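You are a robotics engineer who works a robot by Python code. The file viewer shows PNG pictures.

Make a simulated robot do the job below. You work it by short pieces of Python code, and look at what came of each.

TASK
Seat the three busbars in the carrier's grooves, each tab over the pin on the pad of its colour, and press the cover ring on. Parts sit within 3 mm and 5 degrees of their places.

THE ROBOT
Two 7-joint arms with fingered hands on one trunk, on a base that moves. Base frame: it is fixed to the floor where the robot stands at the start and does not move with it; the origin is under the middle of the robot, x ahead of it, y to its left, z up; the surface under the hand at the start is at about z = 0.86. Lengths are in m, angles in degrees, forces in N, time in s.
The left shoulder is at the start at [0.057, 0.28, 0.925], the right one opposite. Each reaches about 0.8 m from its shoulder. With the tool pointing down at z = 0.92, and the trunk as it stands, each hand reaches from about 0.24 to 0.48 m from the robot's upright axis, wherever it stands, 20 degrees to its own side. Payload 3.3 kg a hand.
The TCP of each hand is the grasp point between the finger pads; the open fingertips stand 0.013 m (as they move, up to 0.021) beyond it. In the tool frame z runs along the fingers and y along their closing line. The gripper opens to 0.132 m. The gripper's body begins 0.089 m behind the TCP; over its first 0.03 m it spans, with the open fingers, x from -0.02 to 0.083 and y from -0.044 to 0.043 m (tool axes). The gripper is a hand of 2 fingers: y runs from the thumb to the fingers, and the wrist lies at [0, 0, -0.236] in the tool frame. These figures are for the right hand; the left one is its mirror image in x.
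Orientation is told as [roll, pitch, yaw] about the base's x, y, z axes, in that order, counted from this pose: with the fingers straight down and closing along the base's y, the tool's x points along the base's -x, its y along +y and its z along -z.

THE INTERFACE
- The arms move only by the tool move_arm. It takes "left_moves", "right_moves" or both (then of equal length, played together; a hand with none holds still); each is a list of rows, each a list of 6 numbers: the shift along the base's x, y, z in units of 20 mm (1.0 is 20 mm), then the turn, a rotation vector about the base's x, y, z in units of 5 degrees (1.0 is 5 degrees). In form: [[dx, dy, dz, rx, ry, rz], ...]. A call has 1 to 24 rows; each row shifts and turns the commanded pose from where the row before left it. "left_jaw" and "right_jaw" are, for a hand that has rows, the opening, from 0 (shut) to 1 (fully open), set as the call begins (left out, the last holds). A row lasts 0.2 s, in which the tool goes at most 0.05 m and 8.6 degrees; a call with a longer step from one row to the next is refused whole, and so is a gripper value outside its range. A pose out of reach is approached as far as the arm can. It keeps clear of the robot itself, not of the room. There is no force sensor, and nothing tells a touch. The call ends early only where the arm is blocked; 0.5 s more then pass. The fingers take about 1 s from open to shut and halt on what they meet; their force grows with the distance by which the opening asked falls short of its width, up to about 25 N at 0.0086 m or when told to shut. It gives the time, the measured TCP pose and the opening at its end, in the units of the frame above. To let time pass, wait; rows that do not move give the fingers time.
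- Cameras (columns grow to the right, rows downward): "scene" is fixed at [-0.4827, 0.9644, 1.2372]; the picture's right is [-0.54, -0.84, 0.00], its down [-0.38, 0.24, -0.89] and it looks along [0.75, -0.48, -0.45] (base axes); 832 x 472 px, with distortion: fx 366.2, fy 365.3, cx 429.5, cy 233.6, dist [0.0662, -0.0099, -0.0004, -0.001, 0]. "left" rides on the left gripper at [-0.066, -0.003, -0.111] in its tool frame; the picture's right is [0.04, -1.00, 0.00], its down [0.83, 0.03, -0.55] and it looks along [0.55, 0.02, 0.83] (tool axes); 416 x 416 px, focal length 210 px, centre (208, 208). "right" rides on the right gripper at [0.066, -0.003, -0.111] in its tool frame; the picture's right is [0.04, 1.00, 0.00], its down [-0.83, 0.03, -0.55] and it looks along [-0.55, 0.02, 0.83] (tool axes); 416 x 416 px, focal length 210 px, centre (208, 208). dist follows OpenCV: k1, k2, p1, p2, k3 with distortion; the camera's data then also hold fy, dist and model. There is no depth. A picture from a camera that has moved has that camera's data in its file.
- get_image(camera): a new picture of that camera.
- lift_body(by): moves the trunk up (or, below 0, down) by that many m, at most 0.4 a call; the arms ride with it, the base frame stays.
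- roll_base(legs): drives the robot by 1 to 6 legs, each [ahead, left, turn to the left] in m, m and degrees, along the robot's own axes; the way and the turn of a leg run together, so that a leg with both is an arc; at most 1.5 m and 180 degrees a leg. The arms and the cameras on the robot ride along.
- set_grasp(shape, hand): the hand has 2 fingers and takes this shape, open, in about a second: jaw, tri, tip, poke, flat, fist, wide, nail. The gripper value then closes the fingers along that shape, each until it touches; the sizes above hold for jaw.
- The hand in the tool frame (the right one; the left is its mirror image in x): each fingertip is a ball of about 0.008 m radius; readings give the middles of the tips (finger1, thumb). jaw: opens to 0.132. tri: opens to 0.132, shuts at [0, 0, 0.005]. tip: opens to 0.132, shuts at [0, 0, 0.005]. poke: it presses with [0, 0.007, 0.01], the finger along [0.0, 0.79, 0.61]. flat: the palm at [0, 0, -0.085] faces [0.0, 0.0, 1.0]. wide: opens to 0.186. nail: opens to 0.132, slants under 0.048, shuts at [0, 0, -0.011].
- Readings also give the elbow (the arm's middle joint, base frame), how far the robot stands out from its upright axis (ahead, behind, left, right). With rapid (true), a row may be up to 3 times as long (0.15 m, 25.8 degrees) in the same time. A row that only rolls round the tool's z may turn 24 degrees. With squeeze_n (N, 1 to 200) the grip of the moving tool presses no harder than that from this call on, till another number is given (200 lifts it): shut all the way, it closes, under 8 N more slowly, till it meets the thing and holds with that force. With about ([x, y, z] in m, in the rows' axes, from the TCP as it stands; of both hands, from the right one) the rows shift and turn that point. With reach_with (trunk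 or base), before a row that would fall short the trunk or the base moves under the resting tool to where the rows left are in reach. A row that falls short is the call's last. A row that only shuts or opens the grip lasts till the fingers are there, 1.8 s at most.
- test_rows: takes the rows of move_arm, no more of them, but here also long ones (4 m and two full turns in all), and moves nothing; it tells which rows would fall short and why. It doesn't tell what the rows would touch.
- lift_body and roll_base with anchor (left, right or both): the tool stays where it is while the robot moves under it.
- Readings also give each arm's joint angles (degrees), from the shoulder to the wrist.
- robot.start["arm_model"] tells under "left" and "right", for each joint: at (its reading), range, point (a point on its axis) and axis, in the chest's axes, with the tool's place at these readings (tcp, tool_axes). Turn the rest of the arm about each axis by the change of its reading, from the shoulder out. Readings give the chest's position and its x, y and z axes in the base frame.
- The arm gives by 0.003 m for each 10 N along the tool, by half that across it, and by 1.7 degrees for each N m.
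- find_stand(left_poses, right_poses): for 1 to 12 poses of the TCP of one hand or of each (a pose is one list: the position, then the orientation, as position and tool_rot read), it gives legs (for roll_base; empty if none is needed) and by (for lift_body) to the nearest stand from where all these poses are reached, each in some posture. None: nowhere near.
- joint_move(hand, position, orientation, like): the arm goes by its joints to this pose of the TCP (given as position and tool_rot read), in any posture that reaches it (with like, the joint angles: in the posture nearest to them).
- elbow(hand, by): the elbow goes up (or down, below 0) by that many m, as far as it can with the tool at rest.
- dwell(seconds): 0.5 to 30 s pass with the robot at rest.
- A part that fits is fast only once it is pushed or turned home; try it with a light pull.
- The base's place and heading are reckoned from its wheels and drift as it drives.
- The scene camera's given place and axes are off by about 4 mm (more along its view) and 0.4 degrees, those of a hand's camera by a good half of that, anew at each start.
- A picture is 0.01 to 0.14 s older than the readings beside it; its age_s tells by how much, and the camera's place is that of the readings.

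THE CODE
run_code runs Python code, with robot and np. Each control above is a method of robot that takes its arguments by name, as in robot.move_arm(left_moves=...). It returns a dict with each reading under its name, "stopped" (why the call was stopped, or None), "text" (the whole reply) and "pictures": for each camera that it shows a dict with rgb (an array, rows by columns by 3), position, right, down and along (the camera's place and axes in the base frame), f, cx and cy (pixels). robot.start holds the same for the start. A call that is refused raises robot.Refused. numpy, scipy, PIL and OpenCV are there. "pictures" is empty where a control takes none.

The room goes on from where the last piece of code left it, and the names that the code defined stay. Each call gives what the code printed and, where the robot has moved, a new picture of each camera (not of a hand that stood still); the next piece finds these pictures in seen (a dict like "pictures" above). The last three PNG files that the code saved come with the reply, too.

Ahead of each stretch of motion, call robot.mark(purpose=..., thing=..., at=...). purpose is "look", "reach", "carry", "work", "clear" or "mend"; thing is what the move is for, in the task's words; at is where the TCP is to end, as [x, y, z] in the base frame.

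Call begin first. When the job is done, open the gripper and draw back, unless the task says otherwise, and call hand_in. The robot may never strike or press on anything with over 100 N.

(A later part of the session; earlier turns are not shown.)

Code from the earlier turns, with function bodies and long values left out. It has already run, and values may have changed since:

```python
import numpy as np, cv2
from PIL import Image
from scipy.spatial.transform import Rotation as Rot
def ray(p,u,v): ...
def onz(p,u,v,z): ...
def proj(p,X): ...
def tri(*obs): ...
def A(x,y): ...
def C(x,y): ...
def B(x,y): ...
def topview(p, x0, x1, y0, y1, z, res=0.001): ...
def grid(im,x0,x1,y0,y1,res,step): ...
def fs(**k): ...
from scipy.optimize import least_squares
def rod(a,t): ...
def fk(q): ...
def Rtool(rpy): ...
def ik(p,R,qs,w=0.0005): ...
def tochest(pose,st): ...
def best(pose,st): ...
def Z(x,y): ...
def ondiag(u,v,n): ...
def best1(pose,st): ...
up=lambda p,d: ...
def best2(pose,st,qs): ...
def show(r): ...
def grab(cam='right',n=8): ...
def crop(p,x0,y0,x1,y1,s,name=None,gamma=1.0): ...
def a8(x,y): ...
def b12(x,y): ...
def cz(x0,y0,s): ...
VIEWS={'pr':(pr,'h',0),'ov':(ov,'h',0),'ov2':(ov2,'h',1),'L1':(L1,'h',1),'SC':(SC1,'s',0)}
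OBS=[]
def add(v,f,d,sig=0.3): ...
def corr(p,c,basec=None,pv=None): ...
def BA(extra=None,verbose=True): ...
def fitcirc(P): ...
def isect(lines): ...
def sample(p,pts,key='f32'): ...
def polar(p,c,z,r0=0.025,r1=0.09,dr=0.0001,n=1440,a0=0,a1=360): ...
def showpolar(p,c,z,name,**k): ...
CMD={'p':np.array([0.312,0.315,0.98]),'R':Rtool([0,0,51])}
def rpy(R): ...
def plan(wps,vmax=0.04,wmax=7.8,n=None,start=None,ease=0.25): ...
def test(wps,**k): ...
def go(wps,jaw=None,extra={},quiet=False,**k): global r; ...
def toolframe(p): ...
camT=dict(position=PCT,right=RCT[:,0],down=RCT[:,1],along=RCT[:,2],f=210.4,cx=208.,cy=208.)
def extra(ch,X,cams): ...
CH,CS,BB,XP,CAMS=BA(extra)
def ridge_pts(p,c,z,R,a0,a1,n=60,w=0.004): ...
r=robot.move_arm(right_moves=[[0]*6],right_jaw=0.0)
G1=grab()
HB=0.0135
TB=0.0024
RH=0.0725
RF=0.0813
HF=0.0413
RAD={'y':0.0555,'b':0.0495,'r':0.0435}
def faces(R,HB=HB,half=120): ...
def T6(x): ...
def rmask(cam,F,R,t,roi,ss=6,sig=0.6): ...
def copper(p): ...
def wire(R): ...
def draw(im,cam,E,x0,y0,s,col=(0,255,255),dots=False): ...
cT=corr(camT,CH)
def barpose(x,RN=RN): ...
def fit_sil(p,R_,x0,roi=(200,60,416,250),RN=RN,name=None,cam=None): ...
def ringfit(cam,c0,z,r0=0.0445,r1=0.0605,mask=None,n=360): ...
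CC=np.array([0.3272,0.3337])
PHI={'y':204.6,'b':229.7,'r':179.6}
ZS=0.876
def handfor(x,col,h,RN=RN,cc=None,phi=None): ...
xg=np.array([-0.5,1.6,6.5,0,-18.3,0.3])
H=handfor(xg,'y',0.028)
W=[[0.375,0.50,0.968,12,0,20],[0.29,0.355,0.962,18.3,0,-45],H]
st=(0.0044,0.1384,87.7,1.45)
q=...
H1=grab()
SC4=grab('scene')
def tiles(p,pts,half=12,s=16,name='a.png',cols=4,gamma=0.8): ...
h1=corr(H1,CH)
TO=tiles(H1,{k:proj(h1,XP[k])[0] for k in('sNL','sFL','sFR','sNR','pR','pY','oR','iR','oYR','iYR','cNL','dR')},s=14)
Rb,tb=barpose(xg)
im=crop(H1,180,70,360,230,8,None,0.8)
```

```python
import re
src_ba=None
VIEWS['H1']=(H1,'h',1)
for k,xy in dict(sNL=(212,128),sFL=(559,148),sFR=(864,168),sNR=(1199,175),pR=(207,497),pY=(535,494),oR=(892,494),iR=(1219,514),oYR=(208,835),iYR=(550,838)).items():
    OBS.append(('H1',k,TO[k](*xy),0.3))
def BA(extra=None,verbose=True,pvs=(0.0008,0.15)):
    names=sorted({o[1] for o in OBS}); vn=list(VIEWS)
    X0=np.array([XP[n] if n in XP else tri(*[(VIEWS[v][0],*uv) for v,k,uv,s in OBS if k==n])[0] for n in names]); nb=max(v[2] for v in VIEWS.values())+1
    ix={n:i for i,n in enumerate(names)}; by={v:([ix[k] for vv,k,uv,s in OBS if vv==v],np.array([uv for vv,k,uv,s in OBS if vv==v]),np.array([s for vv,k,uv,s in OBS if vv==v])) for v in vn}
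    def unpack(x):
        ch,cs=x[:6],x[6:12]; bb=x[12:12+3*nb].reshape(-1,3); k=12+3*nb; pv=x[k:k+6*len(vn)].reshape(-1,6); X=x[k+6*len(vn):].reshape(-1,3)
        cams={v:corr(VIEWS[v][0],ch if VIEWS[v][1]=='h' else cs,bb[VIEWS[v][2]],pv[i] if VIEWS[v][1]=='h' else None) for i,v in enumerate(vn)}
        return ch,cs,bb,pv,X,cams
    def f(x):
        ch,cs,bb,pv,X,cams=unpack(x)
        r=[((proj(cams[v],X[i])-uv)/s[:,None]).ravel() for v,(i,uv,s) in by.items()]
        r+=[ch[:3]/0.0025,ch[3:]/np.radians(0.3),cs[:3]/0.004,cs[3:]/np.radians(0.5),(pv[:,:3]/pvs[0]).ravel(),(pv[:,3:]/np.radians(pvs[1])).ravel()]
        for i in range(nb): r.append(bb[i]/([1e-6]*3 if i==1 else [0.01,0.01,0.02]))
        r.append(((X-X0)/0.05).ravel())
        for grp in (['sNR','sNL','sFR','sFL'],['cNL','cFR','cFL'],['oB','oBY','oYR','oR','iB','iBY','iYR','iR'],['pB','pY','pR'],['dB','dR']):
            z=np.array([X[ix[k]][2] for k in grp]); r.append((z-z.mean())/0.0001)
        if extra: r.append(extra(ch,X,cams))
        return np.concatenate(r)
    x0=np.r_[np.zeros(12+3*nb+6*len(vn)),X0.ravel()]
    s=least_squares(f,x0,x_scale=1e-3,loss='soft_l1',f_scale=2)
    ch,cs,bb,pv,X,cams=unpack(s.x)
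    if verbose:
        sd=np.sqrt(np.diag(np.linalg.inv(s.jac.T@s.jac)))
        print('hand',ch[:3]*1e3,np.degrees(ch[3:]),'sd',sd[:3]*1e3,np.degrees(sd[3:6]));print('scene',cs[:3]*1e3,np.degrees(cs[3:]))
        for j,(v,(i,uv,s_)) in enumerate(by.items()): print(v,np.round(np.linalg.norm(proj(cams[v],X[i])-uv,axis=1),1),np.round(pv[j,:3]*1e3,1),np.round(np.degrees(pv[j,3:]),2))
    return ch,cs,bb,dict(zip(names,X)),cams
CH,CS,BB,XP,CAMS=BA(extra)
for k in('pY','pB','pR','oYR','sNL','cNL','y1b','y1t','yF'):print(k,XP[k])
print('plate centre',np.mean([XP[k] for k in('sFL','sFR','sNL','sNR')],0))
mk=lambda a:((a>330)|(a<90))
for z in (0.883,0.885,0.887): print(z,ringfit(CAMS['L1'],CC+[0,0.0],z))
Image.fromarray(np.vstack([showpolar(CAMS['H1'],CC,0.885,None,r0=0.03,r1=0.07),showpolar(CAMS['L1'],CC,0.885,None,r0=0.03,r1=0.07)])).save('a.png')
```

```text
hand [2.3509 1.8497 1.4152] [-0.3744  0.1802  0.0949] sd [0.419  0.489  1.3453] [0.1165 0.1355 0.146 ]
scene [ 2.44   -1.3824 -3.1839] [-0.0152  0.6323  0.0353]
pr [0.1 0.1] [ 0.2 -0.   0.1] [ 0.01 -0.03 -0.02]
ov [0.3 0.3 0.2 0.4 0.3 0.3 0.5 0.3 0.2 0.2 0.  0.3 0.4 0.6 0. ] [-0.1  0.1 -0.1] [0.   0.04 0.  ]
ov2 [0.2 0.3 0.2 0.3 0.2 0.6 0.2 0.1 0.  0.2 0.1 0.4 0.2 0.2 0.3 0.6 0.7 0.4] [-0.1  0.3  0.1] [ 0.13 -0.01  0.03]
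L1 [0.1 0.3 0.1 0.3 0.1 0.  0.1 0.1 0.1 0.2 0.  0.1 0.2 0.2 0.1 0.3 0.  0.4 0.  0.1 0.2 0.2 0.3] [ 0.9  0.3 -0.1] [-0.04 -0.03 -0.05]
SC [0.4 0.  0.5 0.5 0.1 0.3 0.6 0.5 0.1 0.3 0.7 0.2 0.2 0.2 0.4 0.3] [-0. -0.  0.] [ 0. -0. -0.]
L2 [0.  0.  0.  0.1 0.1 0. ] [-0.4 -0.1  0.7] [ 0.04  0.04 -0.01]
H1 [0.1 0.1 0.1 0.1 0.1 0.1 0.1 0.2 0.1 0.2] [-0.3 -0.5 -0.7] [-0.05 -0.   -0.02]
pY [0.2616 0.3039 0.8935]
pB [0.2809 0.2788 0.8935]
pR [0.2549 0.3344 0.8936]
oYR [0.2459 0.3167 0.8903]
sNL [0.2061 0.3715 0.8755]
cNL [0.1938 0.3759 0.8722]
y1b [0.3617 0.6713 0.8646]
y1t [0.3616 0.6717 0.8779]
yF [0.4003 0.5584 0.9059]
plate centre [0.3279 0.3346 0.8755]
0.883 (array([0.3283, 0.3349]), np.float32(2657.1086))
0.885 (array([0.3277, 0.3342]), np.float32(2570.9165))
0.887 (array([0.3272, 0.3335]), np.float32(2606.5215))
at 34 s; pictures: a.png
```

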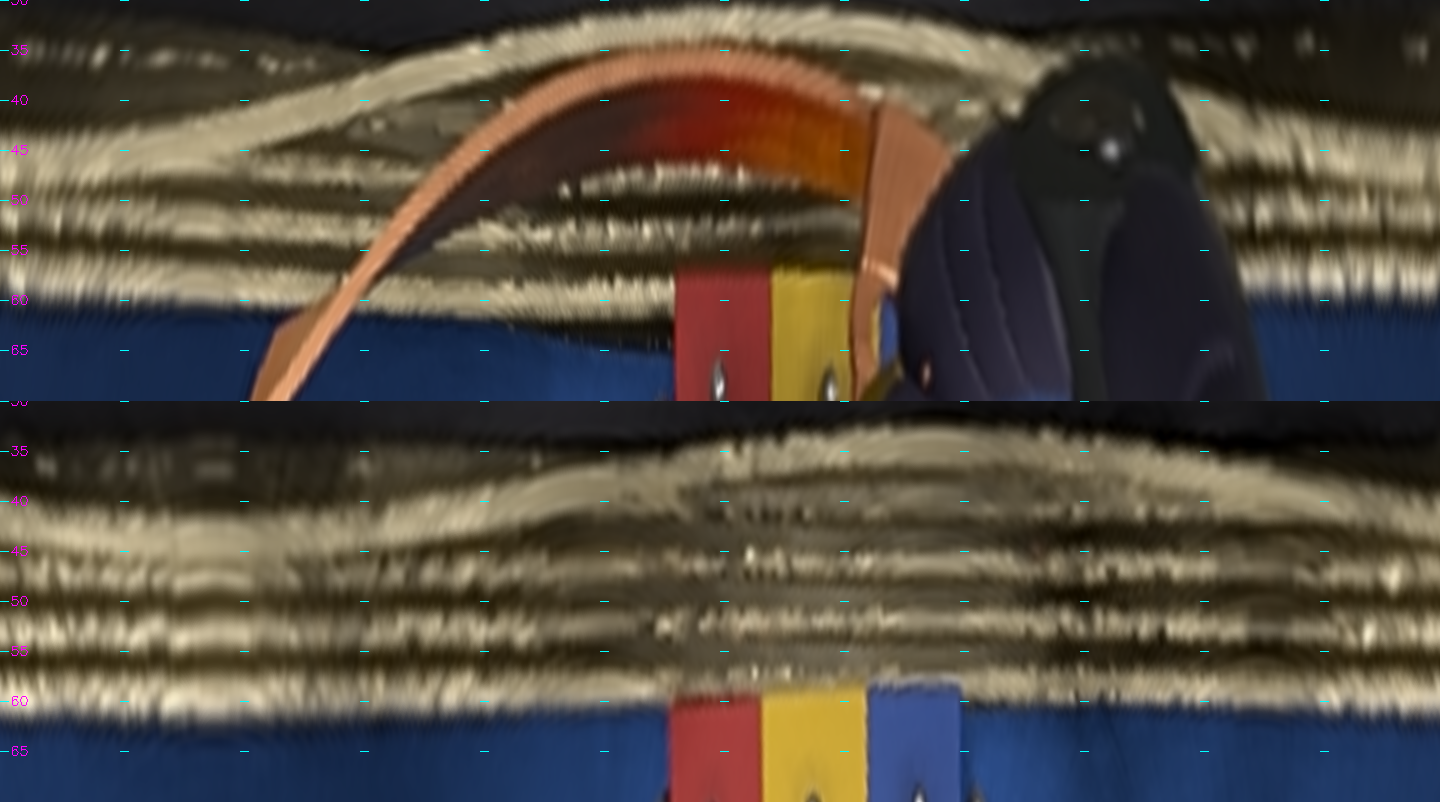

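```python
def ringres(cam,c,z,mask,r0=0.0500,r1=0.0600,n=360):
    im,rr,aa=polar(cam,c,z,r0,r1,0.0002,n); g=im.mean(2); g=g-g.mean(0); g/=g.std(0)+3
    g=g[:,mask(np.degrees(aa))]; return (g-g.mean(1,keepdims=True)).ravel()
mH=lambda a:(a>290)|(a<75)|((a>130)&(a<165)); mL=lambda a:(a<165)|(a>242)
def gn(f,x,h,it=8):
    x=np.array(x,float)
    for i in range(it):
        r0=f(x); J=np.stack([(f(x+d)-f(x-d))/(2*h) for d in np.eye(len(x))*h],1); x=x+np.linalg.lstsq(J,-r0,rcond=None)[0]
    return x,float((f(x)**2).mean())
for z in (0.884,0.885,0.886,0.887):
    print(z,gn(lambda c:ringres(CAMS['H1'],c,z,mH),CC+[0.0005,0],1e-4),gn(lambda c:ringres(CAMS['L1'],c,z,mL),CC,1e-4))
# busbar edge fit
def samp2(img,uv): return cv2.remap(img,uv[...,0].astype(np.float32),uv[...,1].astype(np.float32),cv2.INTER_CUBIC)
def topmid(p,cam,Rb,tb,R_,angs):
    f=p['f32']; ch=(f[...,0]-0.75*f[...,1]).astype(np.float32); out=[]
    ds=np.linspace(-0.0032,0.0032,65)
    for a in np.radians(angs):
        P=np.stack([(R_+ds)*np.cos(a),(R_+ds)*np.sin(a),np.full(65,HB)],1)@Rb.T+tb; uv=proj(cam,P)
        s=samp2(ch,uv[None])[0]; g=np.gradient(cv2.GaussianBlur(s[None],(0,0),1.5)[0])
        i=np.argmax(g[:34]); j=30+np.argmin(g[30:]); 
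        out.append((a,(uv[i]+uv[j])/2,ds[j]-ds[i],min(g[i],-g[j])))
    return out
def fit_edges(p,R_,x0,angs,pts,cam=None,RN=RN,prior=(0.3,0.3,0.3),psig=0.35):
    cam=cam or cT; x=np.array(x0,float)
    for it in range(3):
        E=topmid(p,cam,*barpose(x,RN),R_,angs); E=[e for e in E if 0.0016<e[2]<0.0032]
        aa=np.array([e[0] for e in E]); uv=np.array([e[1] for e in E])
        def res(x):
            Rb,tb=barpose(x,RN); rg=lambda a:proj(cam,np.stack([R_*np.cos(a),R_*np.sin(a),np.full(len(a),HB)],1)@Rb.T+tb)
            q=rg(aa); t=rg(aa+1e-3)-q; t/=np.linalg.norm(t,axis=1)[:,None]; d=uv-q
            r=[(d[:,0]*t[:,1]-d[:,1]*t[:,0])/0.5]
            for P,u in pts: r.append((proj(cam,Rb@P+tb)[0]-u)/psig)
            r.append((x[:3]-x0[:3])*prior); return np.concatenate(r)
        s=least_squares(res,x,loss='soft_l1'); x=s.x
    print('n',len(E),'thick',np.median([e[2] for e in E]),'rms px',np.std(s.fun[:len(E)])*0.5,'pts',np.round(s.fun[len(E):-3]*psig,1),'sd',np.round(np.sqrt(np.diag(np.linalg.inv(s.jac.T@s.jac))),2))
    return x
cT=corr(camT,CH)
def cyl(r_,a,z): return np.array([r_*np.cos(np.radians(a)),r_*np.sin(np.radians(a)),z])
Ry=RAD['y']; e8=cz(180,70,8)
Rb,tb=barpose(xg); print(proj(cT,Rb@cyl(Ry,120,HB)+tb),proj(cT,Rb@cyl(Ry,-120,HB)+tb))
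ptsH=[(cyl(Ry,-120,HB),e8(1323,239)),(cyl(Ry-TB/2,-120,0),e8(1192,233)),(cyl(Ry-TB/2,120,0),e8(930,1059)),(cyl(Ry,120,HB),e8(1002,1121)),(np.array([Ry-TB/2,-0.006,HB+0.002]),e8(439,772)),(np.array([RF,0.006,HF]),e8(246,1085))]
xh=fit_edges(H1,Ry,xg,np.arange(-116,-10,2),ptsH); print(xh)
# same on the flat busbar as a check
g4=cz(120,60,4)
ptsG=[(cyl(Ry,-120,HB),g4(1104,192)),(cyl(Ry-TB/2,120,0),g4(833,655)),(cyl(Ry,120,HB),g4(861,696)),(np.array([Ry-TB/2,-0.006,HB+0.002]),g4(510,450)),(np.array([RF,0.006,HF]),g4(350,587))]
print(fit_edges(G1,Ry,np.array([0,1.5,5,0,0,0.]),np.arange(-116,-10,2),ptsG))
```

```text
0.884 (array([0.3271, 0.3344]), 0.2081966996192932) (array([0.3279, 0.3344]), 0.08811499178409576)
0.885 (array([0.3262, 0.3345]), 0.20681333541870117) (array([0.3276, 0.3341]), 0.09061795473098755)
0.886 (array([0.329 , 0.3344]), 0.39377981424331665) (array([0.3274, 0.3338]), 0.09491363167762756)
0.887 (array([0.3283, 0.3345]), 0.3950693905353546) (array([0.3271, 0.3334]), 0.10031378269195557)
[[305.5948 210.0469]] [[345.1469  99.8066]]
n 51 thick 0.0024000000000000002 rms px 0.12472290530772157 pts [-0.2 -0.1  0.5 -0.3 -0.1 -0.1  0.   0.2  0.6  0.1  0.  -0. ] sd [0.27 0.13 0.48 0.21 0.19 0.17]
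[  0.0211   0.94     5.9371  -0.118  -18.4838   0.1685]
n 53 thick 0.0024000000000000002 rms px 0.09471673455837805 pts [ 0.1  0.7 -0.2 -0.4  0.8  0.2  0.3 -0.   0.1  0.1] sd [0.34 0.13 0.6  0.26 0.29 0.2 ]
[-0.7067  2.1675  5.9384  0.4893  0.0457  0.4949]
at 34 s; pictures: none, as the robot has not moved
```

```python
CC=np.array([0.3278,0.3345]); ZS=0.8765
for k,c in dict(pY='y',pB='b',pR='r').items():
    d=XP[k][:2]-CC; PHI[c]=float(np.degrees(np.arctan2(d[1],d[0]))%360); print(c,PHI[c],np.linalg.norm(d))
def camRt(c): return np.stack([c['right'],c['down'],c['along']],1),np.array(c['position'])
def truetool(cw):
    Rw,tw=camRt(cw); Rc,tc=camRt(cT); Rt=Rw@Rc.T; return tw-Rt@tc,Rt
def report(cw,x,col,RN=RN):
    pt,Rt=truetool(cw); Rb,tb=barpose(x,RN); Rw=Rt@Rb; tw=pt+Rt@tb; Rd=rod([0,0,1],np.radians(PHI[col]))
    e=Rd.T@(tw-[*CC,ZS]); hole=Rd.T@(Rw@[RH,0,HB]+tw-[*CC,ZS])-[0.0729,0,HB]
    print('centre err (radial,tang,h) mm',np.round(e*1e3,2),'hole',np.round(hole*1e3,2),'rot',np.round(Rot.from_matrix(Rd.T@Rw).as_euler('xyz',degrees=True),2))
    return pt,Rt
def corrected(cw,x,col,h,RN=RN,dtilt=0):
    pt,Rt=truetool(cw); x=np.array(x); x[4]+=dtilt; Hd=handfor(x,col,h,RN); pd,Rd=np.array(Hd[:3]),Rtool(Hd[3:])
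    return [*(CMD['p']+pd-pt),*rpy(Rd@Rt.T@CMD['R'])]
print(report(CAMS['H1'],xh,'y')[0],CMD['p'])
T=corrected(CAMS['H1'],xh,'y',0.0115); print(np.round(T,4))
go([T],vmax=0.007)
H2=grab()
def pnp(p,obs,ref=None):
    c0=corr(p,CH); ks=list(obs); X=np.array([XP[k] for k in ks]); uv=np.array([obs[k] for k in ks])
    f=lambda v:np.r_[((proj(corr(p,CH,None,v*1e-3),X)-uv)/0.2).ravel(),v[:3]/1.5,v[3:]/3.]
    s=least_squares(f,np.zeros(6),loss='soft_l1'); print('pnp',np.round(s.x,2),np.round(s.fun[:-6]*.2,1)); return corr(p,CH,None,s.x*1e-3)
def track(p,ref,refc,keys,half=9,zs=None):
    """find features by warping the reference view through the horizontal plane of each"""
    c0=corr(p,CH); out={}
    for k in keys:
        X=XP[k]; u0=proj(c0,X)[0]
        if not(half<u0[0]<416-half and half<u0[1]<416-half): continue
        g=np.arange(-half,half+.01,0.25); uu,vv=np.meshgrid(u0[0]+g,u0[1]+g)
        d=((uu-208)/c0['f'])[...,None]*c0['right']+((vv-208)/c0['f'])[...,None]*c0['down']+c0['along']; Pw=c0['position']+d*((X[2]-c0['position'][2])/d[...,2])[...,None]
        tpl=sample(refc,Pw); G=np.arange(-half-5,half+5.01,0.25); uu,vv=np.meshgrid(u0[0]+G,u0[1]+G)
        big=samp2(p['f32'],np.stack([uu,vv],-1)); m=cv2.matchTemplate(big,tpl,cv2.TM_CCOEFF_NORMED); _,sc_,_,loc=cv2.minMaxLoc(m)
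        if sc_>0.8: out[k]=u0+np.array(loc)*0.25-5
        print(k,round(sc_,2),np.array(loc)*0.25-5,end=' | ')
    print(); return out
ob=track(H2,H1,CAMS['H1'],['sNL','sFL','sFR','sNR','pR','oR','oYR','iR'],half=6); h2=pnp(H2,ob)
Rb,tb=barpose(xh)
im=crop(H2,180,60,370,230,7,None,0.8); Image.fromarray(im).save('a.png'); Image.fromarray(draw(im,cT,[e@Rb.T+tb for e in wire(RAD['y'])],180,60,7)).save('b.png')
report(h2,xh,'y');
```

```text
y 204.8240992232888 0.07290974677595173
b 229.88300067266306 0.07278198757026225
r 180.05670456001923 0.07287552583973717
centre err (radial,tang,h) mm [ 2.03  1.14 26.98] hole [ 1.59  0.72 27.16] rot [-0.2  -0.15 -0.37]
[0.25   0.2977 0.9403] [0.2498 0.2988 0.941 ]
[  0.2513   0.3003   0.9253  18.4479  -0.102  -65.313 ]
t 35.4 stopped None ["right joints allow a turn about the tool's z of: [70.0, -320.0]"] 
 pos [0.2499, 0.3002, 0.9267] rot [18.2, -0.2, -65.3] err mm [-1.4 -0.1  1.4] w 0.0008 q [20.0, 33.5, -99.4, 115.7, 48.6, -100.9, 109.5] chest [0.0041, 0.1368, 1.4509]
sNL 0.99 [ 1.25 -1.5 ] | sFL 0.94 [ 1.5 -1. ] | sFR 0.95 [ 0.75 -0.5 ] | sNR 0.95 [ 0.75 -0.5 ] | pR 0.97 [ 1.25 -0.75] | oR 0.99 [ 1.25 -1.25] | oYR 0.99 [ 1.25 -0.75] | iR 0.79 [ 1.   -1.25] | 
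pnp [-0.49 -0.74 -0.39 -0.86 -0.73 -0.28] [ 0.   0.  -0.  -0.   0.   0.   0.   0.  -0.  -0.1  0.1  0.2 -0.1 -0.1]
centre err (radial,tang,h) mm [ 0.51 -0.22 12.88] hole [ 0.04 -0.12 13.23] rot [-0.09 -0.27  0.06]
at 35 s; pictures: scene, right, a.png, b.png
```

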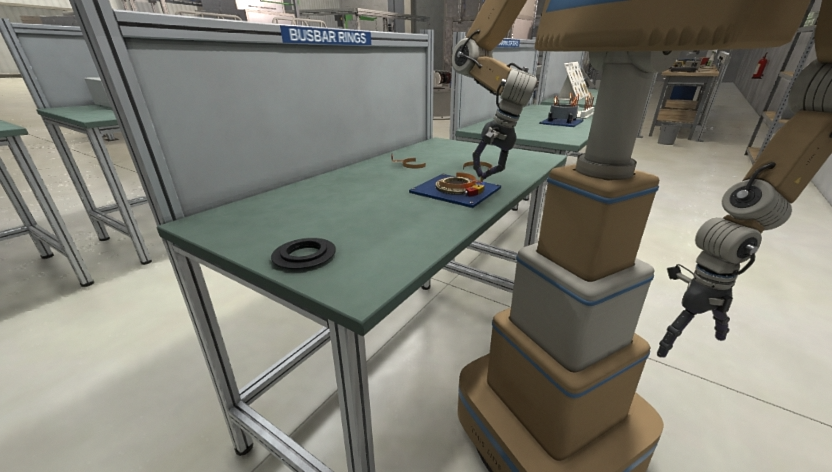

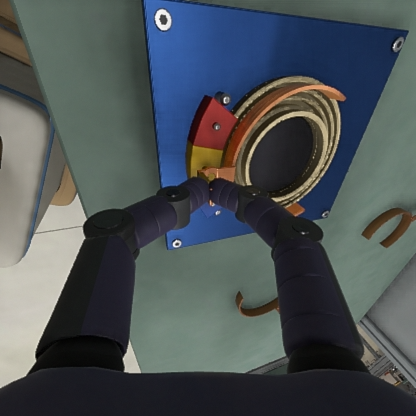

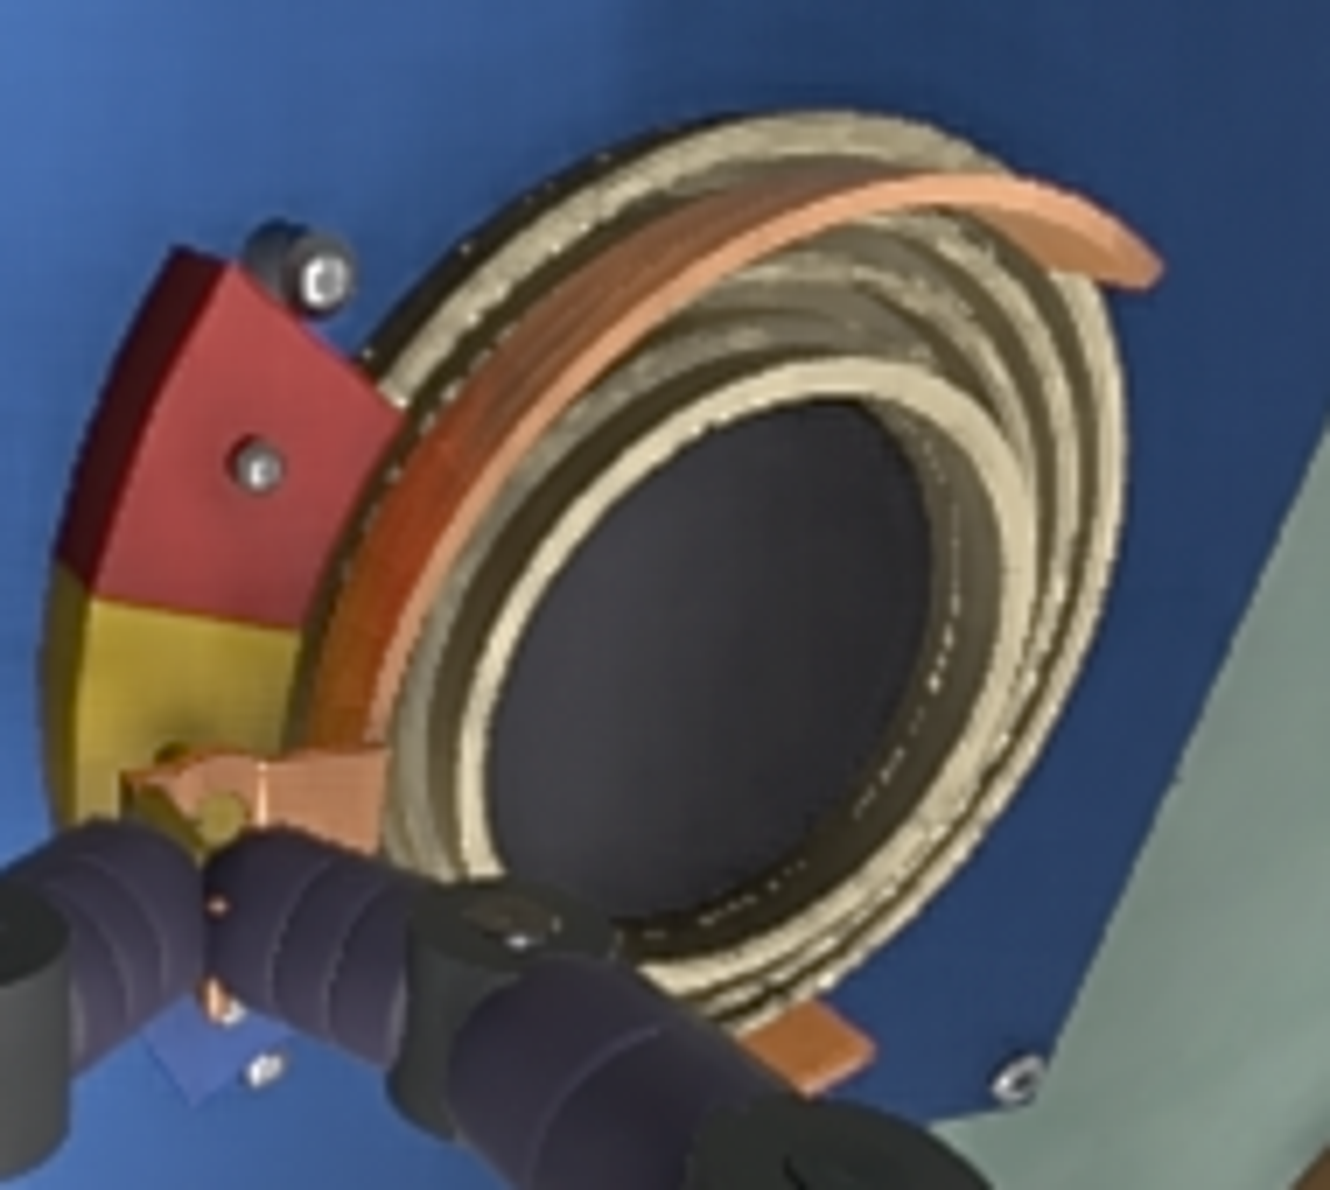

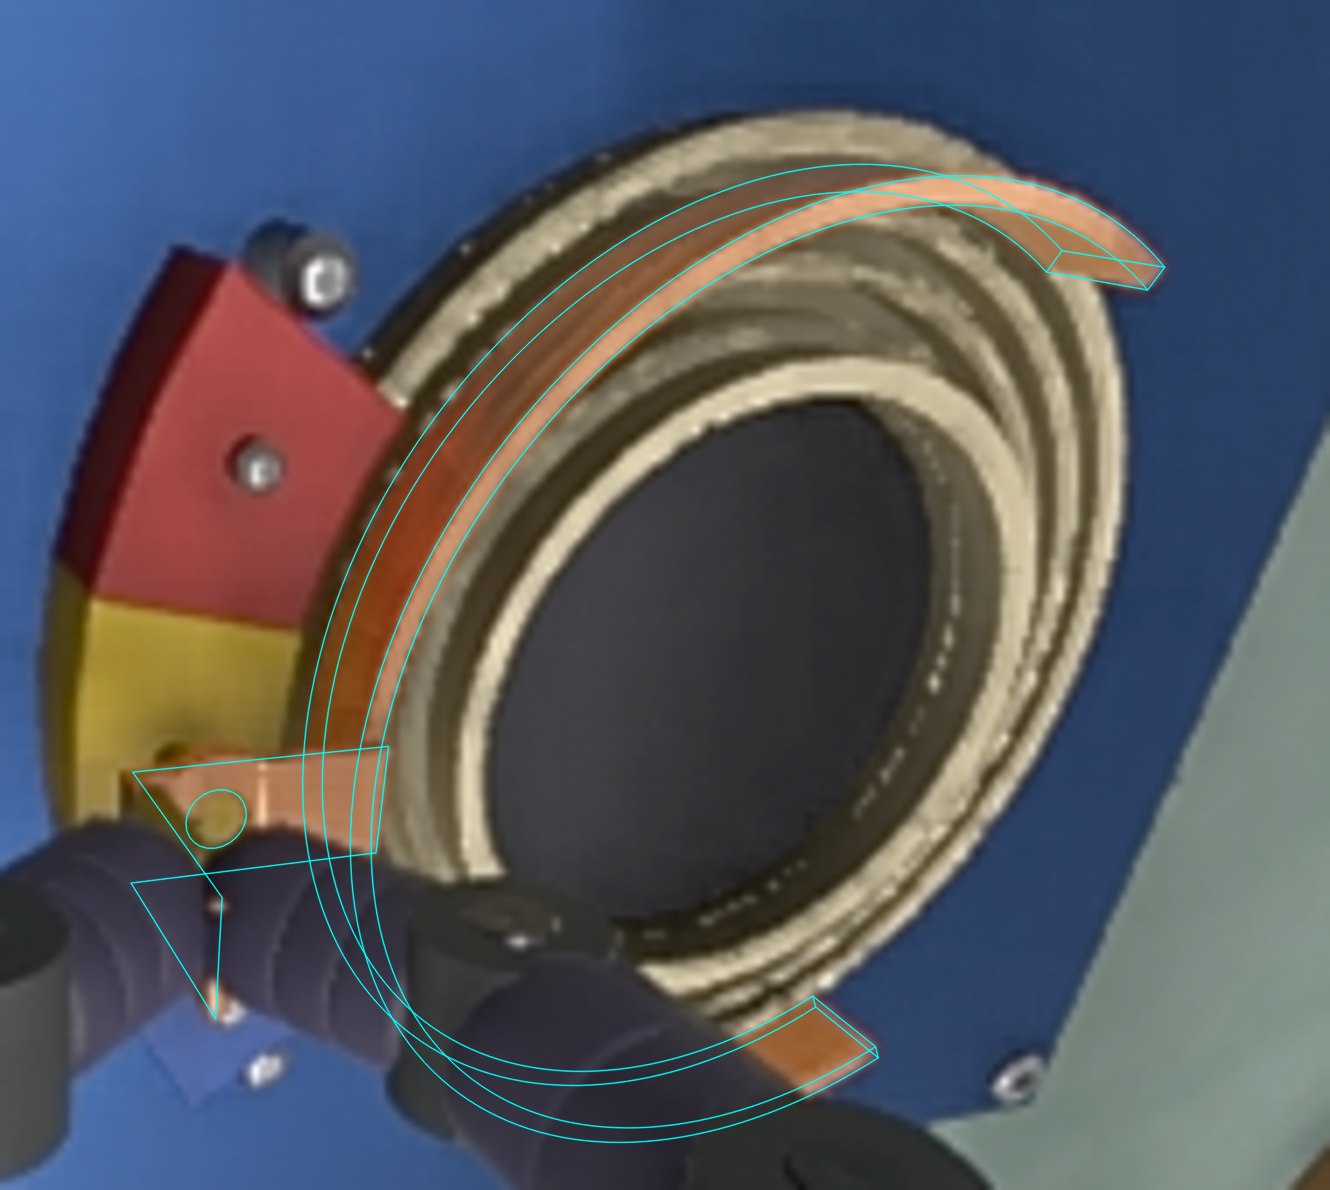

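```python
T=corrected(h2,xh,'y',0.0003); print(np.round(T,4))
go([T],vmax=0.004)
H3=grab(); ob=track(H3,H2,h2,['sNL','sFL','sFR','sNR','pR','oR','oYR','iR'],half=6); h3=pnp(H3,ob); report(h3,xh,'y'); print(r['right_fingertips'])
im=crop(H3,180,60,370,230,7,None,0.8); Image.fromarray(im).save('a.png'); Image.fromarray(draw(im,cT,[e@Rb.T+tb for e in wire(RAD['y'])],180,60,7)).save('b.png')
```

```text
[  0.2516   0.3004   0.9123  18.7209  -0.1869 -65.3762]
t 37.2 stopped None ["right joints allow a turn about the tool's z of: [80.0, -340.0]"] 
 pos [0.2523, 0.2995, 0.9128] rot [18.9, -0.3, -65.4] err mm [ 0.7 -0.9  0.5] w 0.0008 q [17.9, 32.4, -97.8, 112.2, 49.2, -98.9, 107.7] chest [0.0039, 0.1366, 1.451]
sNL 0.98 [ 1.75 -1.  ] | sFR 0.95 [0.75 0.  ] | sNR 0.97 [ 0.75 -0.25] | pR 0.96 [ 2.25 -0.25] | oR 0.95 [ 1.75 -0.5 ] | oYR 0.99 [2. 0.] | iR 0.68 [ 1. -1.] | 
pnp [-0.79 -0.43 -0.81 -1.76 -1.29  0.55] [ 0.2 -0.   0.1 -0.1  0.1  0.2 -0.5  0.   0.1  0.1 -0.5 -0.2]
centre err (radial,tang,h) mm [-0.48  0.6  -0.03] hole [-0.78  0.61 -0.54] rot [0.23 0.41 0.05]
[[0.0001, 0.0079, 0.0031], [0.0, -0.0052, 0.0027]]
at 37 s; pictures: scene, right, a.png, b.png
```

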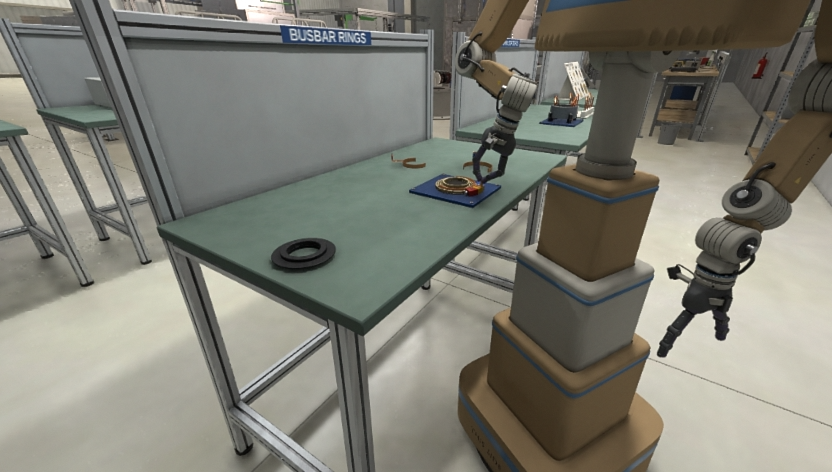

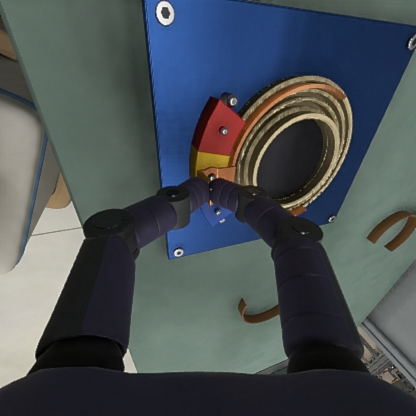

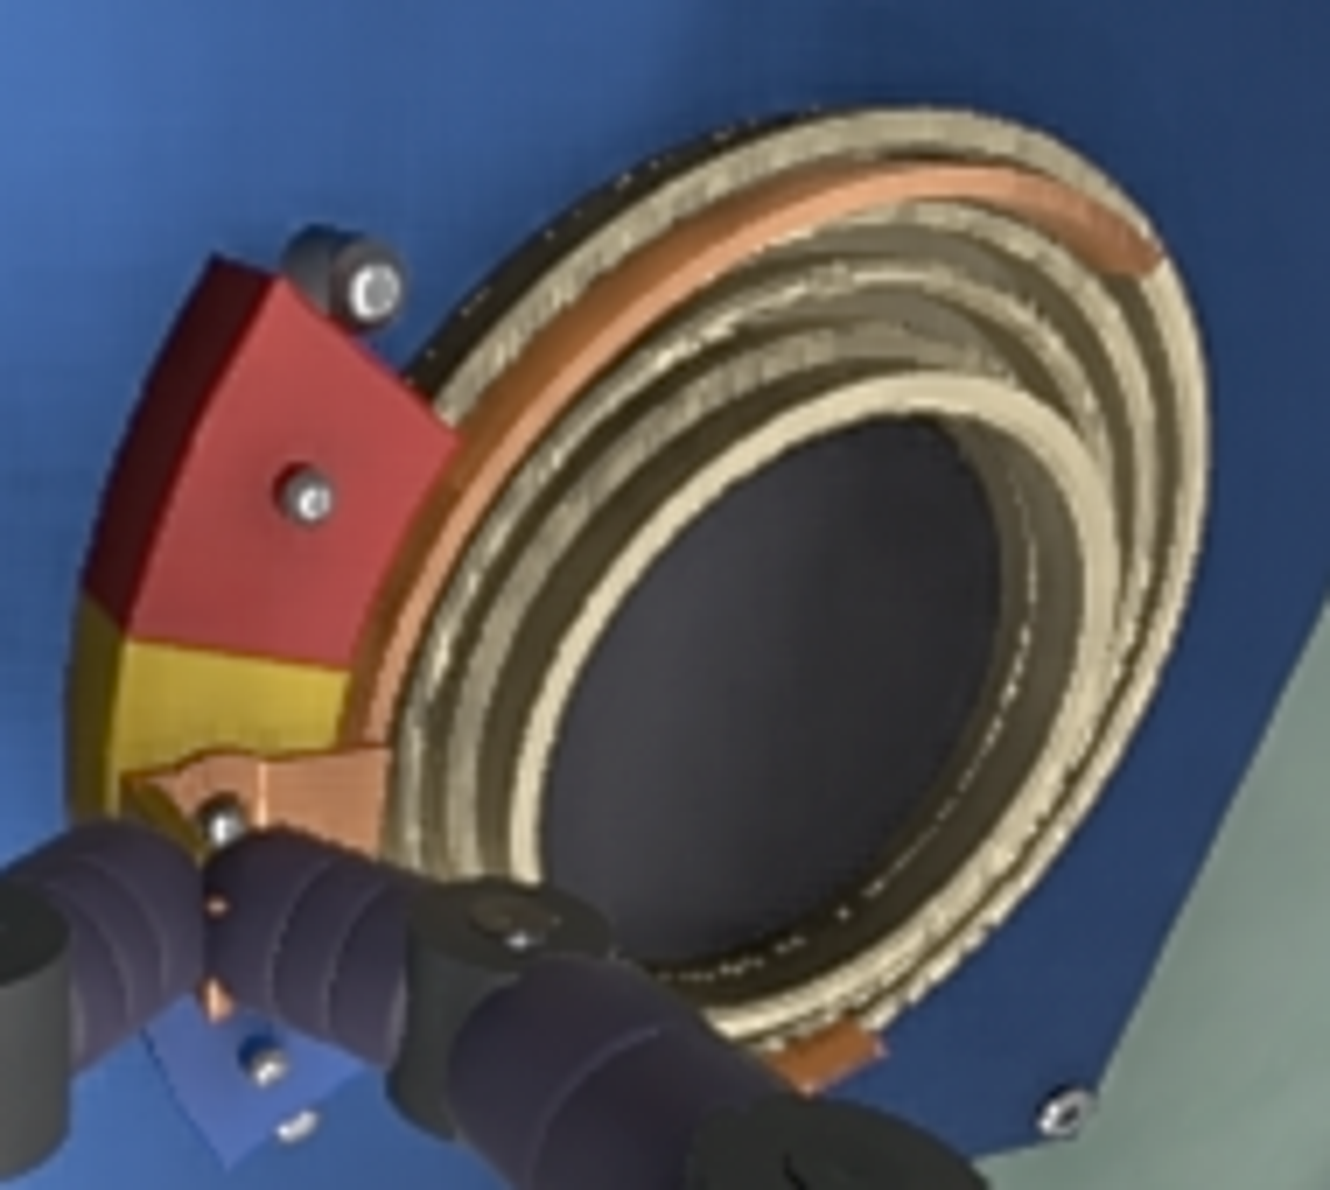

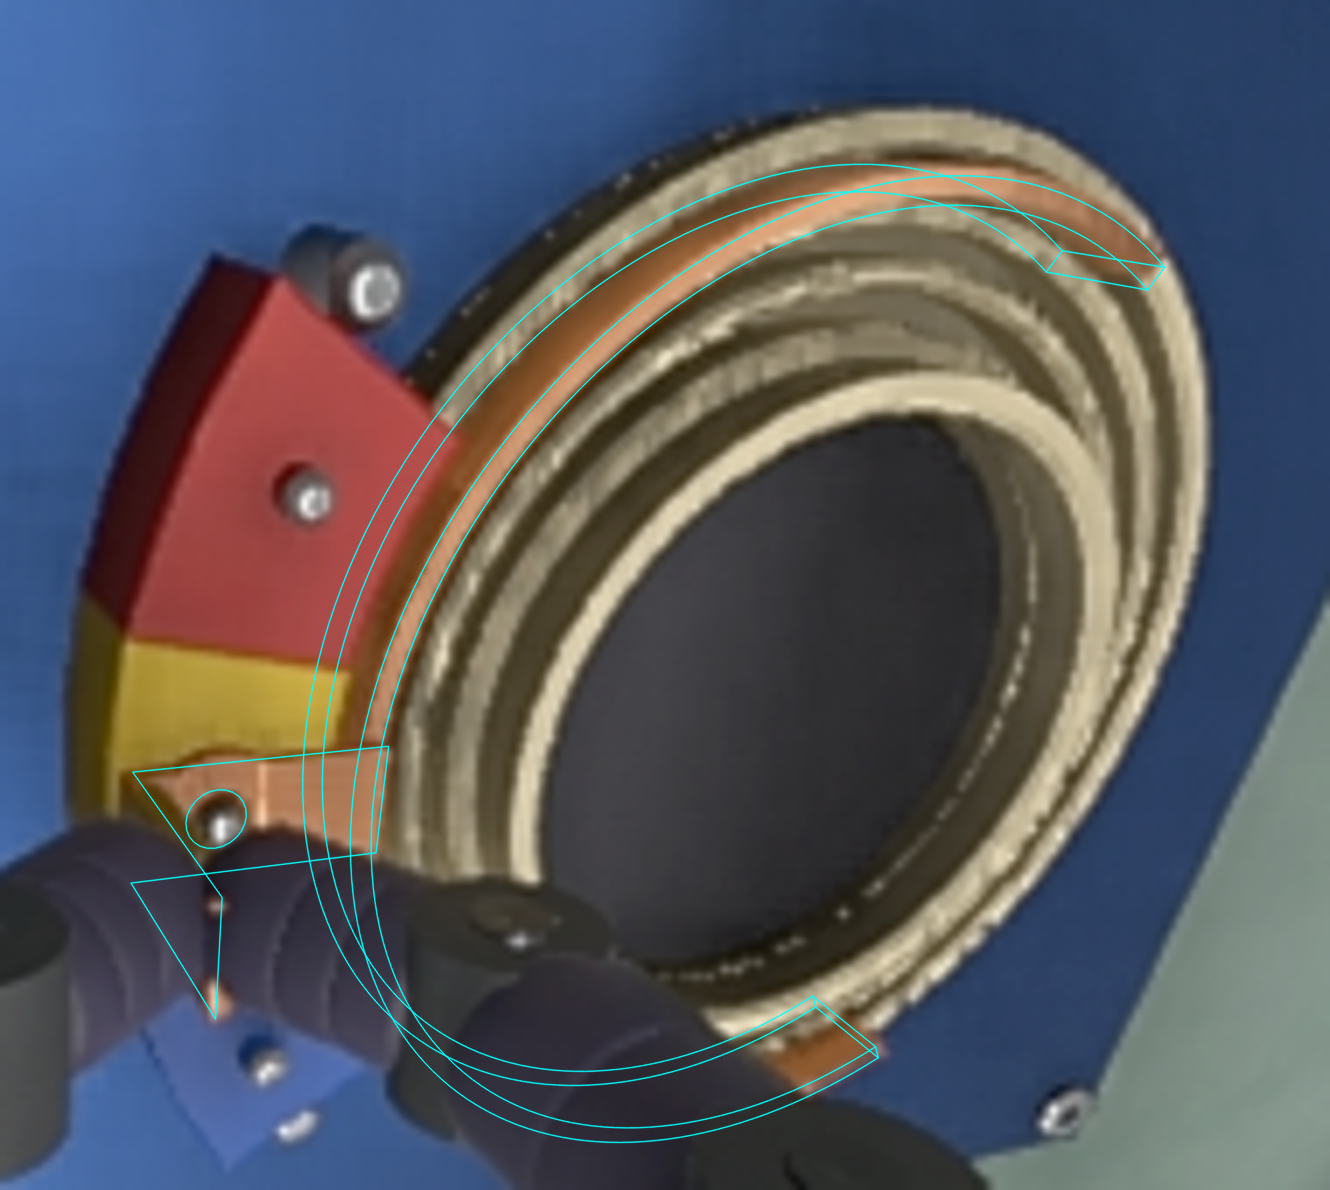

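```python
e7=cz(180,60,7)
pts=[(cyl(Ry,-120,HB),e7(1156,266)),(cyl(Ry,120,HB),e7(884,1048)),(np.array([Ry-TB/2,-0.006,HB+0.002]),e7(388,745)),(np.array([RF,0.006,HF]),e7(214,1019))]
x3=fit_edges(H3,Ry,xh,np.arange(-100,-10,2),pts); print(x3); report(h3,x3,'y')
crop(H3,270,180,330,230,20,'a.png',0.8)
SC5=grab('scene'); crop(SC5,420,155,510,205,15,'b.png');
```

```text
n 45 thick 0.0025000000000000005 rms px 0.26837730717369435 pts [ 0.2  0.4  0.  -0.1  0.3  0.1  0.6  0.1] sd [0.37 0.18 0.64 0.31 0.28 0.23]
[ -0.1153   1.1452   6.0164  -0.1456 -18.4146   0.7548]
centre err (radial,tang,h) mm [-0.73  0.03  0.06] hole [-1.02  0.71 -0.54] rot [0.39 0.47 0.61]
at 37 s; pictures: a.png, b.png
```

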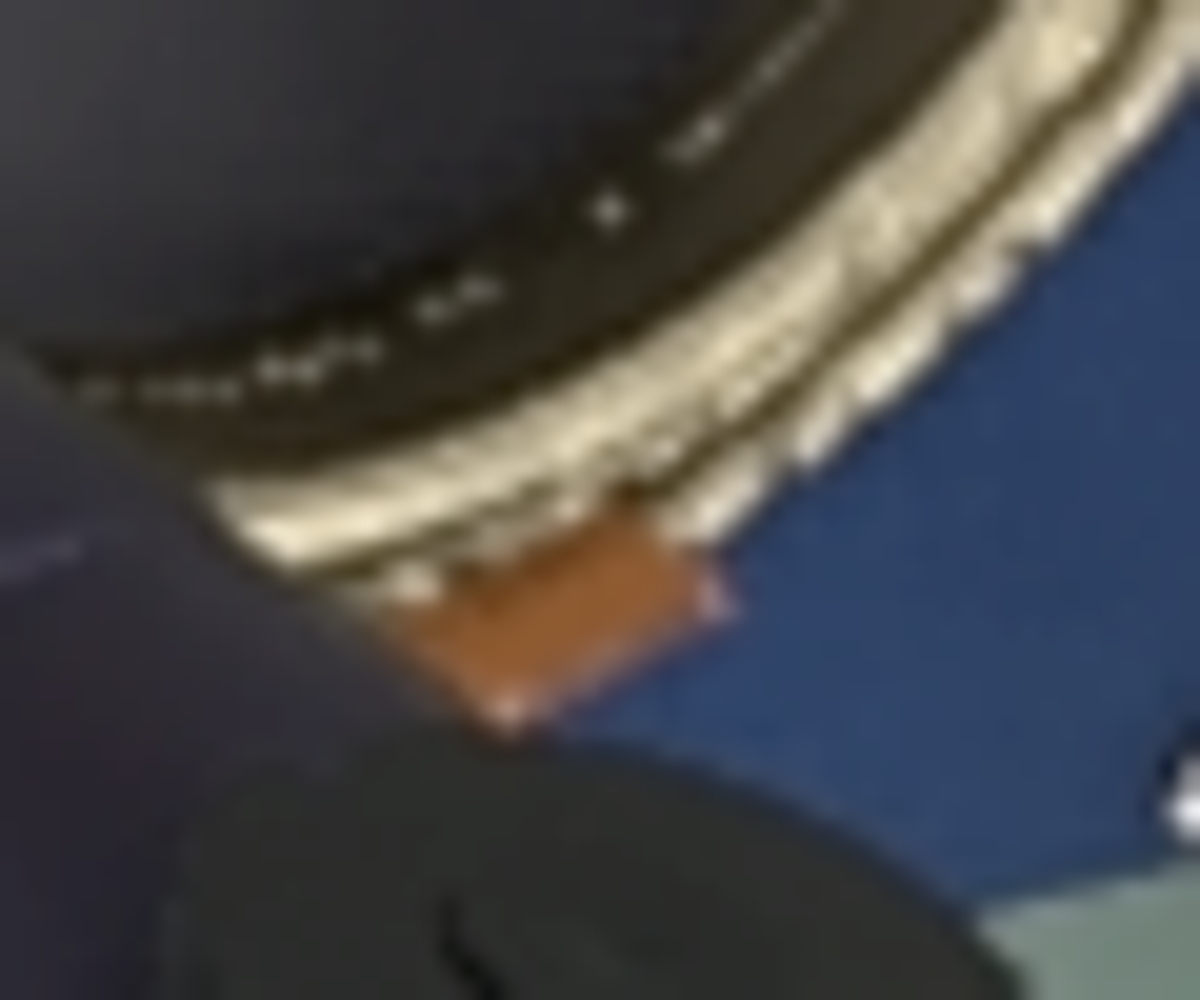

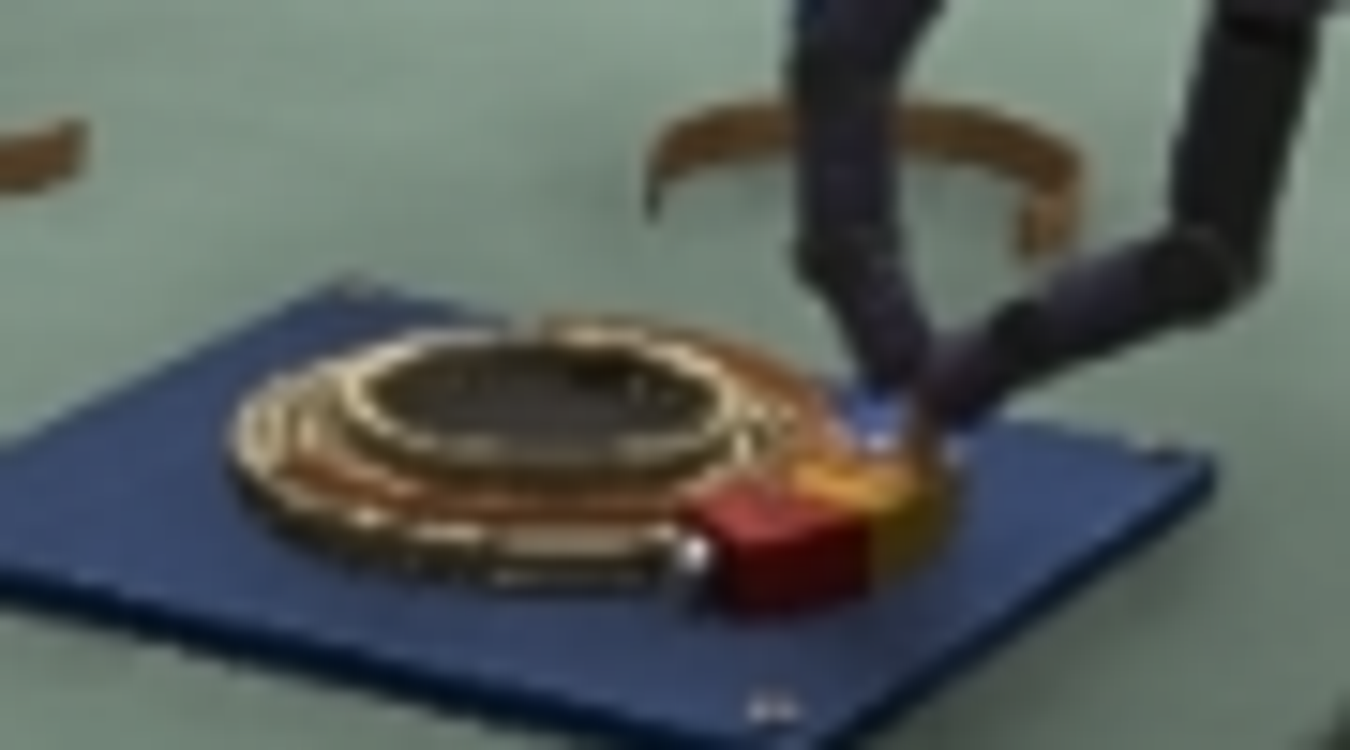

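```python
ZT=0.8645
def fit_table(cams,col,x0,rois,names=None):
    """x=(cx,cy mm,phi deg) of a busbar lying on the bench, by silhouettes"""
    F=faces(RAD[col]); x=np.array(x0,float)
    pose=lambda x:(rod([0,0,1],np.radians(x[2])),np.array([x[0]*1e-3,x[1]*1e-3,ZT]))
    D=[]
    for c,roi in zip(cams,rois):
        a,b,cc_,d=roi; cu=copper(c)[b:d,a:cc_]; bg=np.median(cu); D.append(np.clip((cu-bg-0.01)/0.1,0,1).astype(np.float32))
    for sg in (3,1.5,0.8):
        f=lambda x:np.concatenate([(cv2.GaussianBlur(rmask(c,F,*pose(x),roi,sig=0.5)-o,(0,0),sg)).ravel() for c,roi,o in zip(cams,rois,D)])
        x,e=gn(f,x,0.3,4)
    ims=[]
    for c,roi in zip(cams,rois):
        s=int(440/max(roi[2]-roi[0],roi[3]-roi[1])); R,t=pose(x); im=draw(crop(c,*roi,s),c,[e@R.T+t for e in wire(RAD[col])],roi[0],roi[1],s)
        o=np.zeros((440,440,3),np.uint8); o[:im.shape[0],:im.shape[1]]=im; ims.append(o)
    return x,np.hstack(ims)
xb,ia=fit_table([CAMS['pr'],CAMS['ov'],CAMS['SC']],'b',[468,135,-30],[(205,225,290,320),(200,112,248,162),(455,145,500,178)]); print(xb)
xr,ib=fit_table([CAMS['H1'],CAMS['ov'],CAMS['SC']],'r',[628,300,60],[(350,190,416,250),(243,155,288,197),(385,147,432,175)]); print(xr)
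Image.fromarray(np.vstack([ia,ib])).save('a.png')
```

```text
[470.4375 140.7641 -31.4309]
[625.8528 301.5529  77.8993]
at 37 s; pictures: a.png
```

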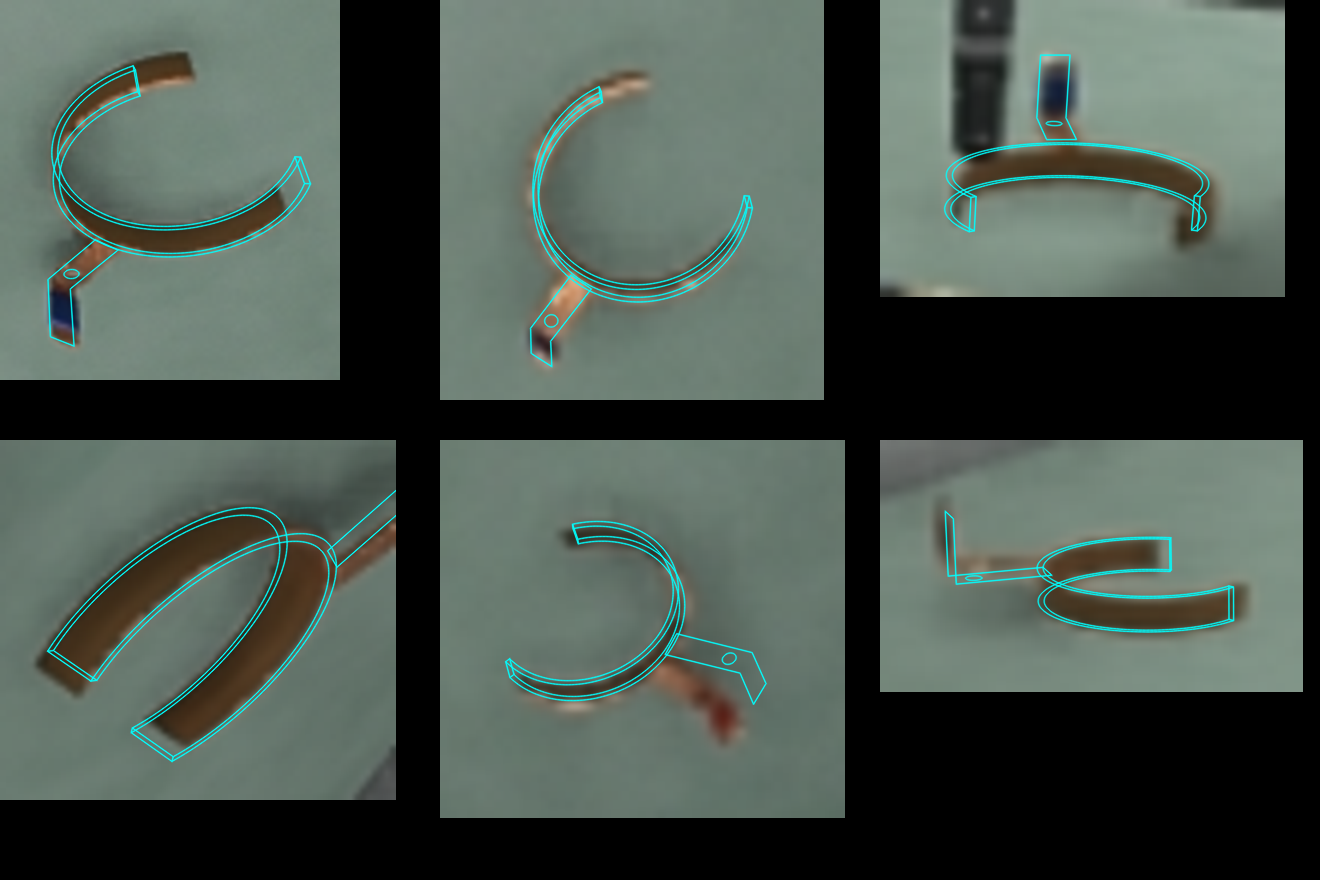

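```python
OFF={RAD['y']:0.,RAD['b']:-25.,RAD['r']:25.}
_f0,_w0=faces,wire
def faces(R):
    F=_f0(R); Rz=rod([0,0,1],np.radians(OFF[R])); F[:320]=F[:320]@Rz.T; return F
def wire(R):
    E=_w0(R); Rz=rod([0,0,1],np.radians(OFF[R])); return [e@Rz.T if i<6 else e for i,e in enumerate(E)]
xb,ia=fit_table([CAMS['pr'],CAMS['ov'],CAMS['SC']],'b',[470,140,-30],[(205,225,290,320),(200,112,248,162),(455,145,500,178)]); print(xb)
xr,ib=fit_table([CAMS['H1'],CAMS['ov'],CAMS['SC']],'r',[626,301,60],[(350,190,416,250),(243,155,288,197),(385,147,432,175)]); print(xr)
Image.fromarray(np.vstack([ia,ib])).save('a.png')
def handat(x,cxy,phi,z,RN=RN):
    Rb,tb=barpose(x,RN); Rh=rod([0,0,1],np.radians(phi))@Rb.T; return [*(np.array([*cxy,z])-Rh@tb),*rpy(Rh)]
xgb=np.array([0,0.9,5.5,0,-17,0])
PB=handat(xgb,xb[:2]*1e-3,xb[2],ZT+0.033); print(np.round(PB,4))
p0=CMD['p']
W=[[p0[0]+0.002,p0[1],0.945,17,0,-64],[0.36,0.235,0.962,15,0,-18],[0.50,0.125,0.952,16.5,0,44],PB]
test(W)
```

```text
[470.0289 140.2949 -29.9682]
[624.8907 301.9744  60.5382]
[ 0.5426  0.0985  0.9338 17.      0.     60.0318]
23 rows; max step 22.388180409943196 mm 7.569113905464919 deg | every row is in reach
right fingertips at the last pose, as now bent (base frame): [[0.535, 0.103, 0.932], [0.546, 0.096, 0.929]]
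at 37 s; pictures: scene, a.png
```

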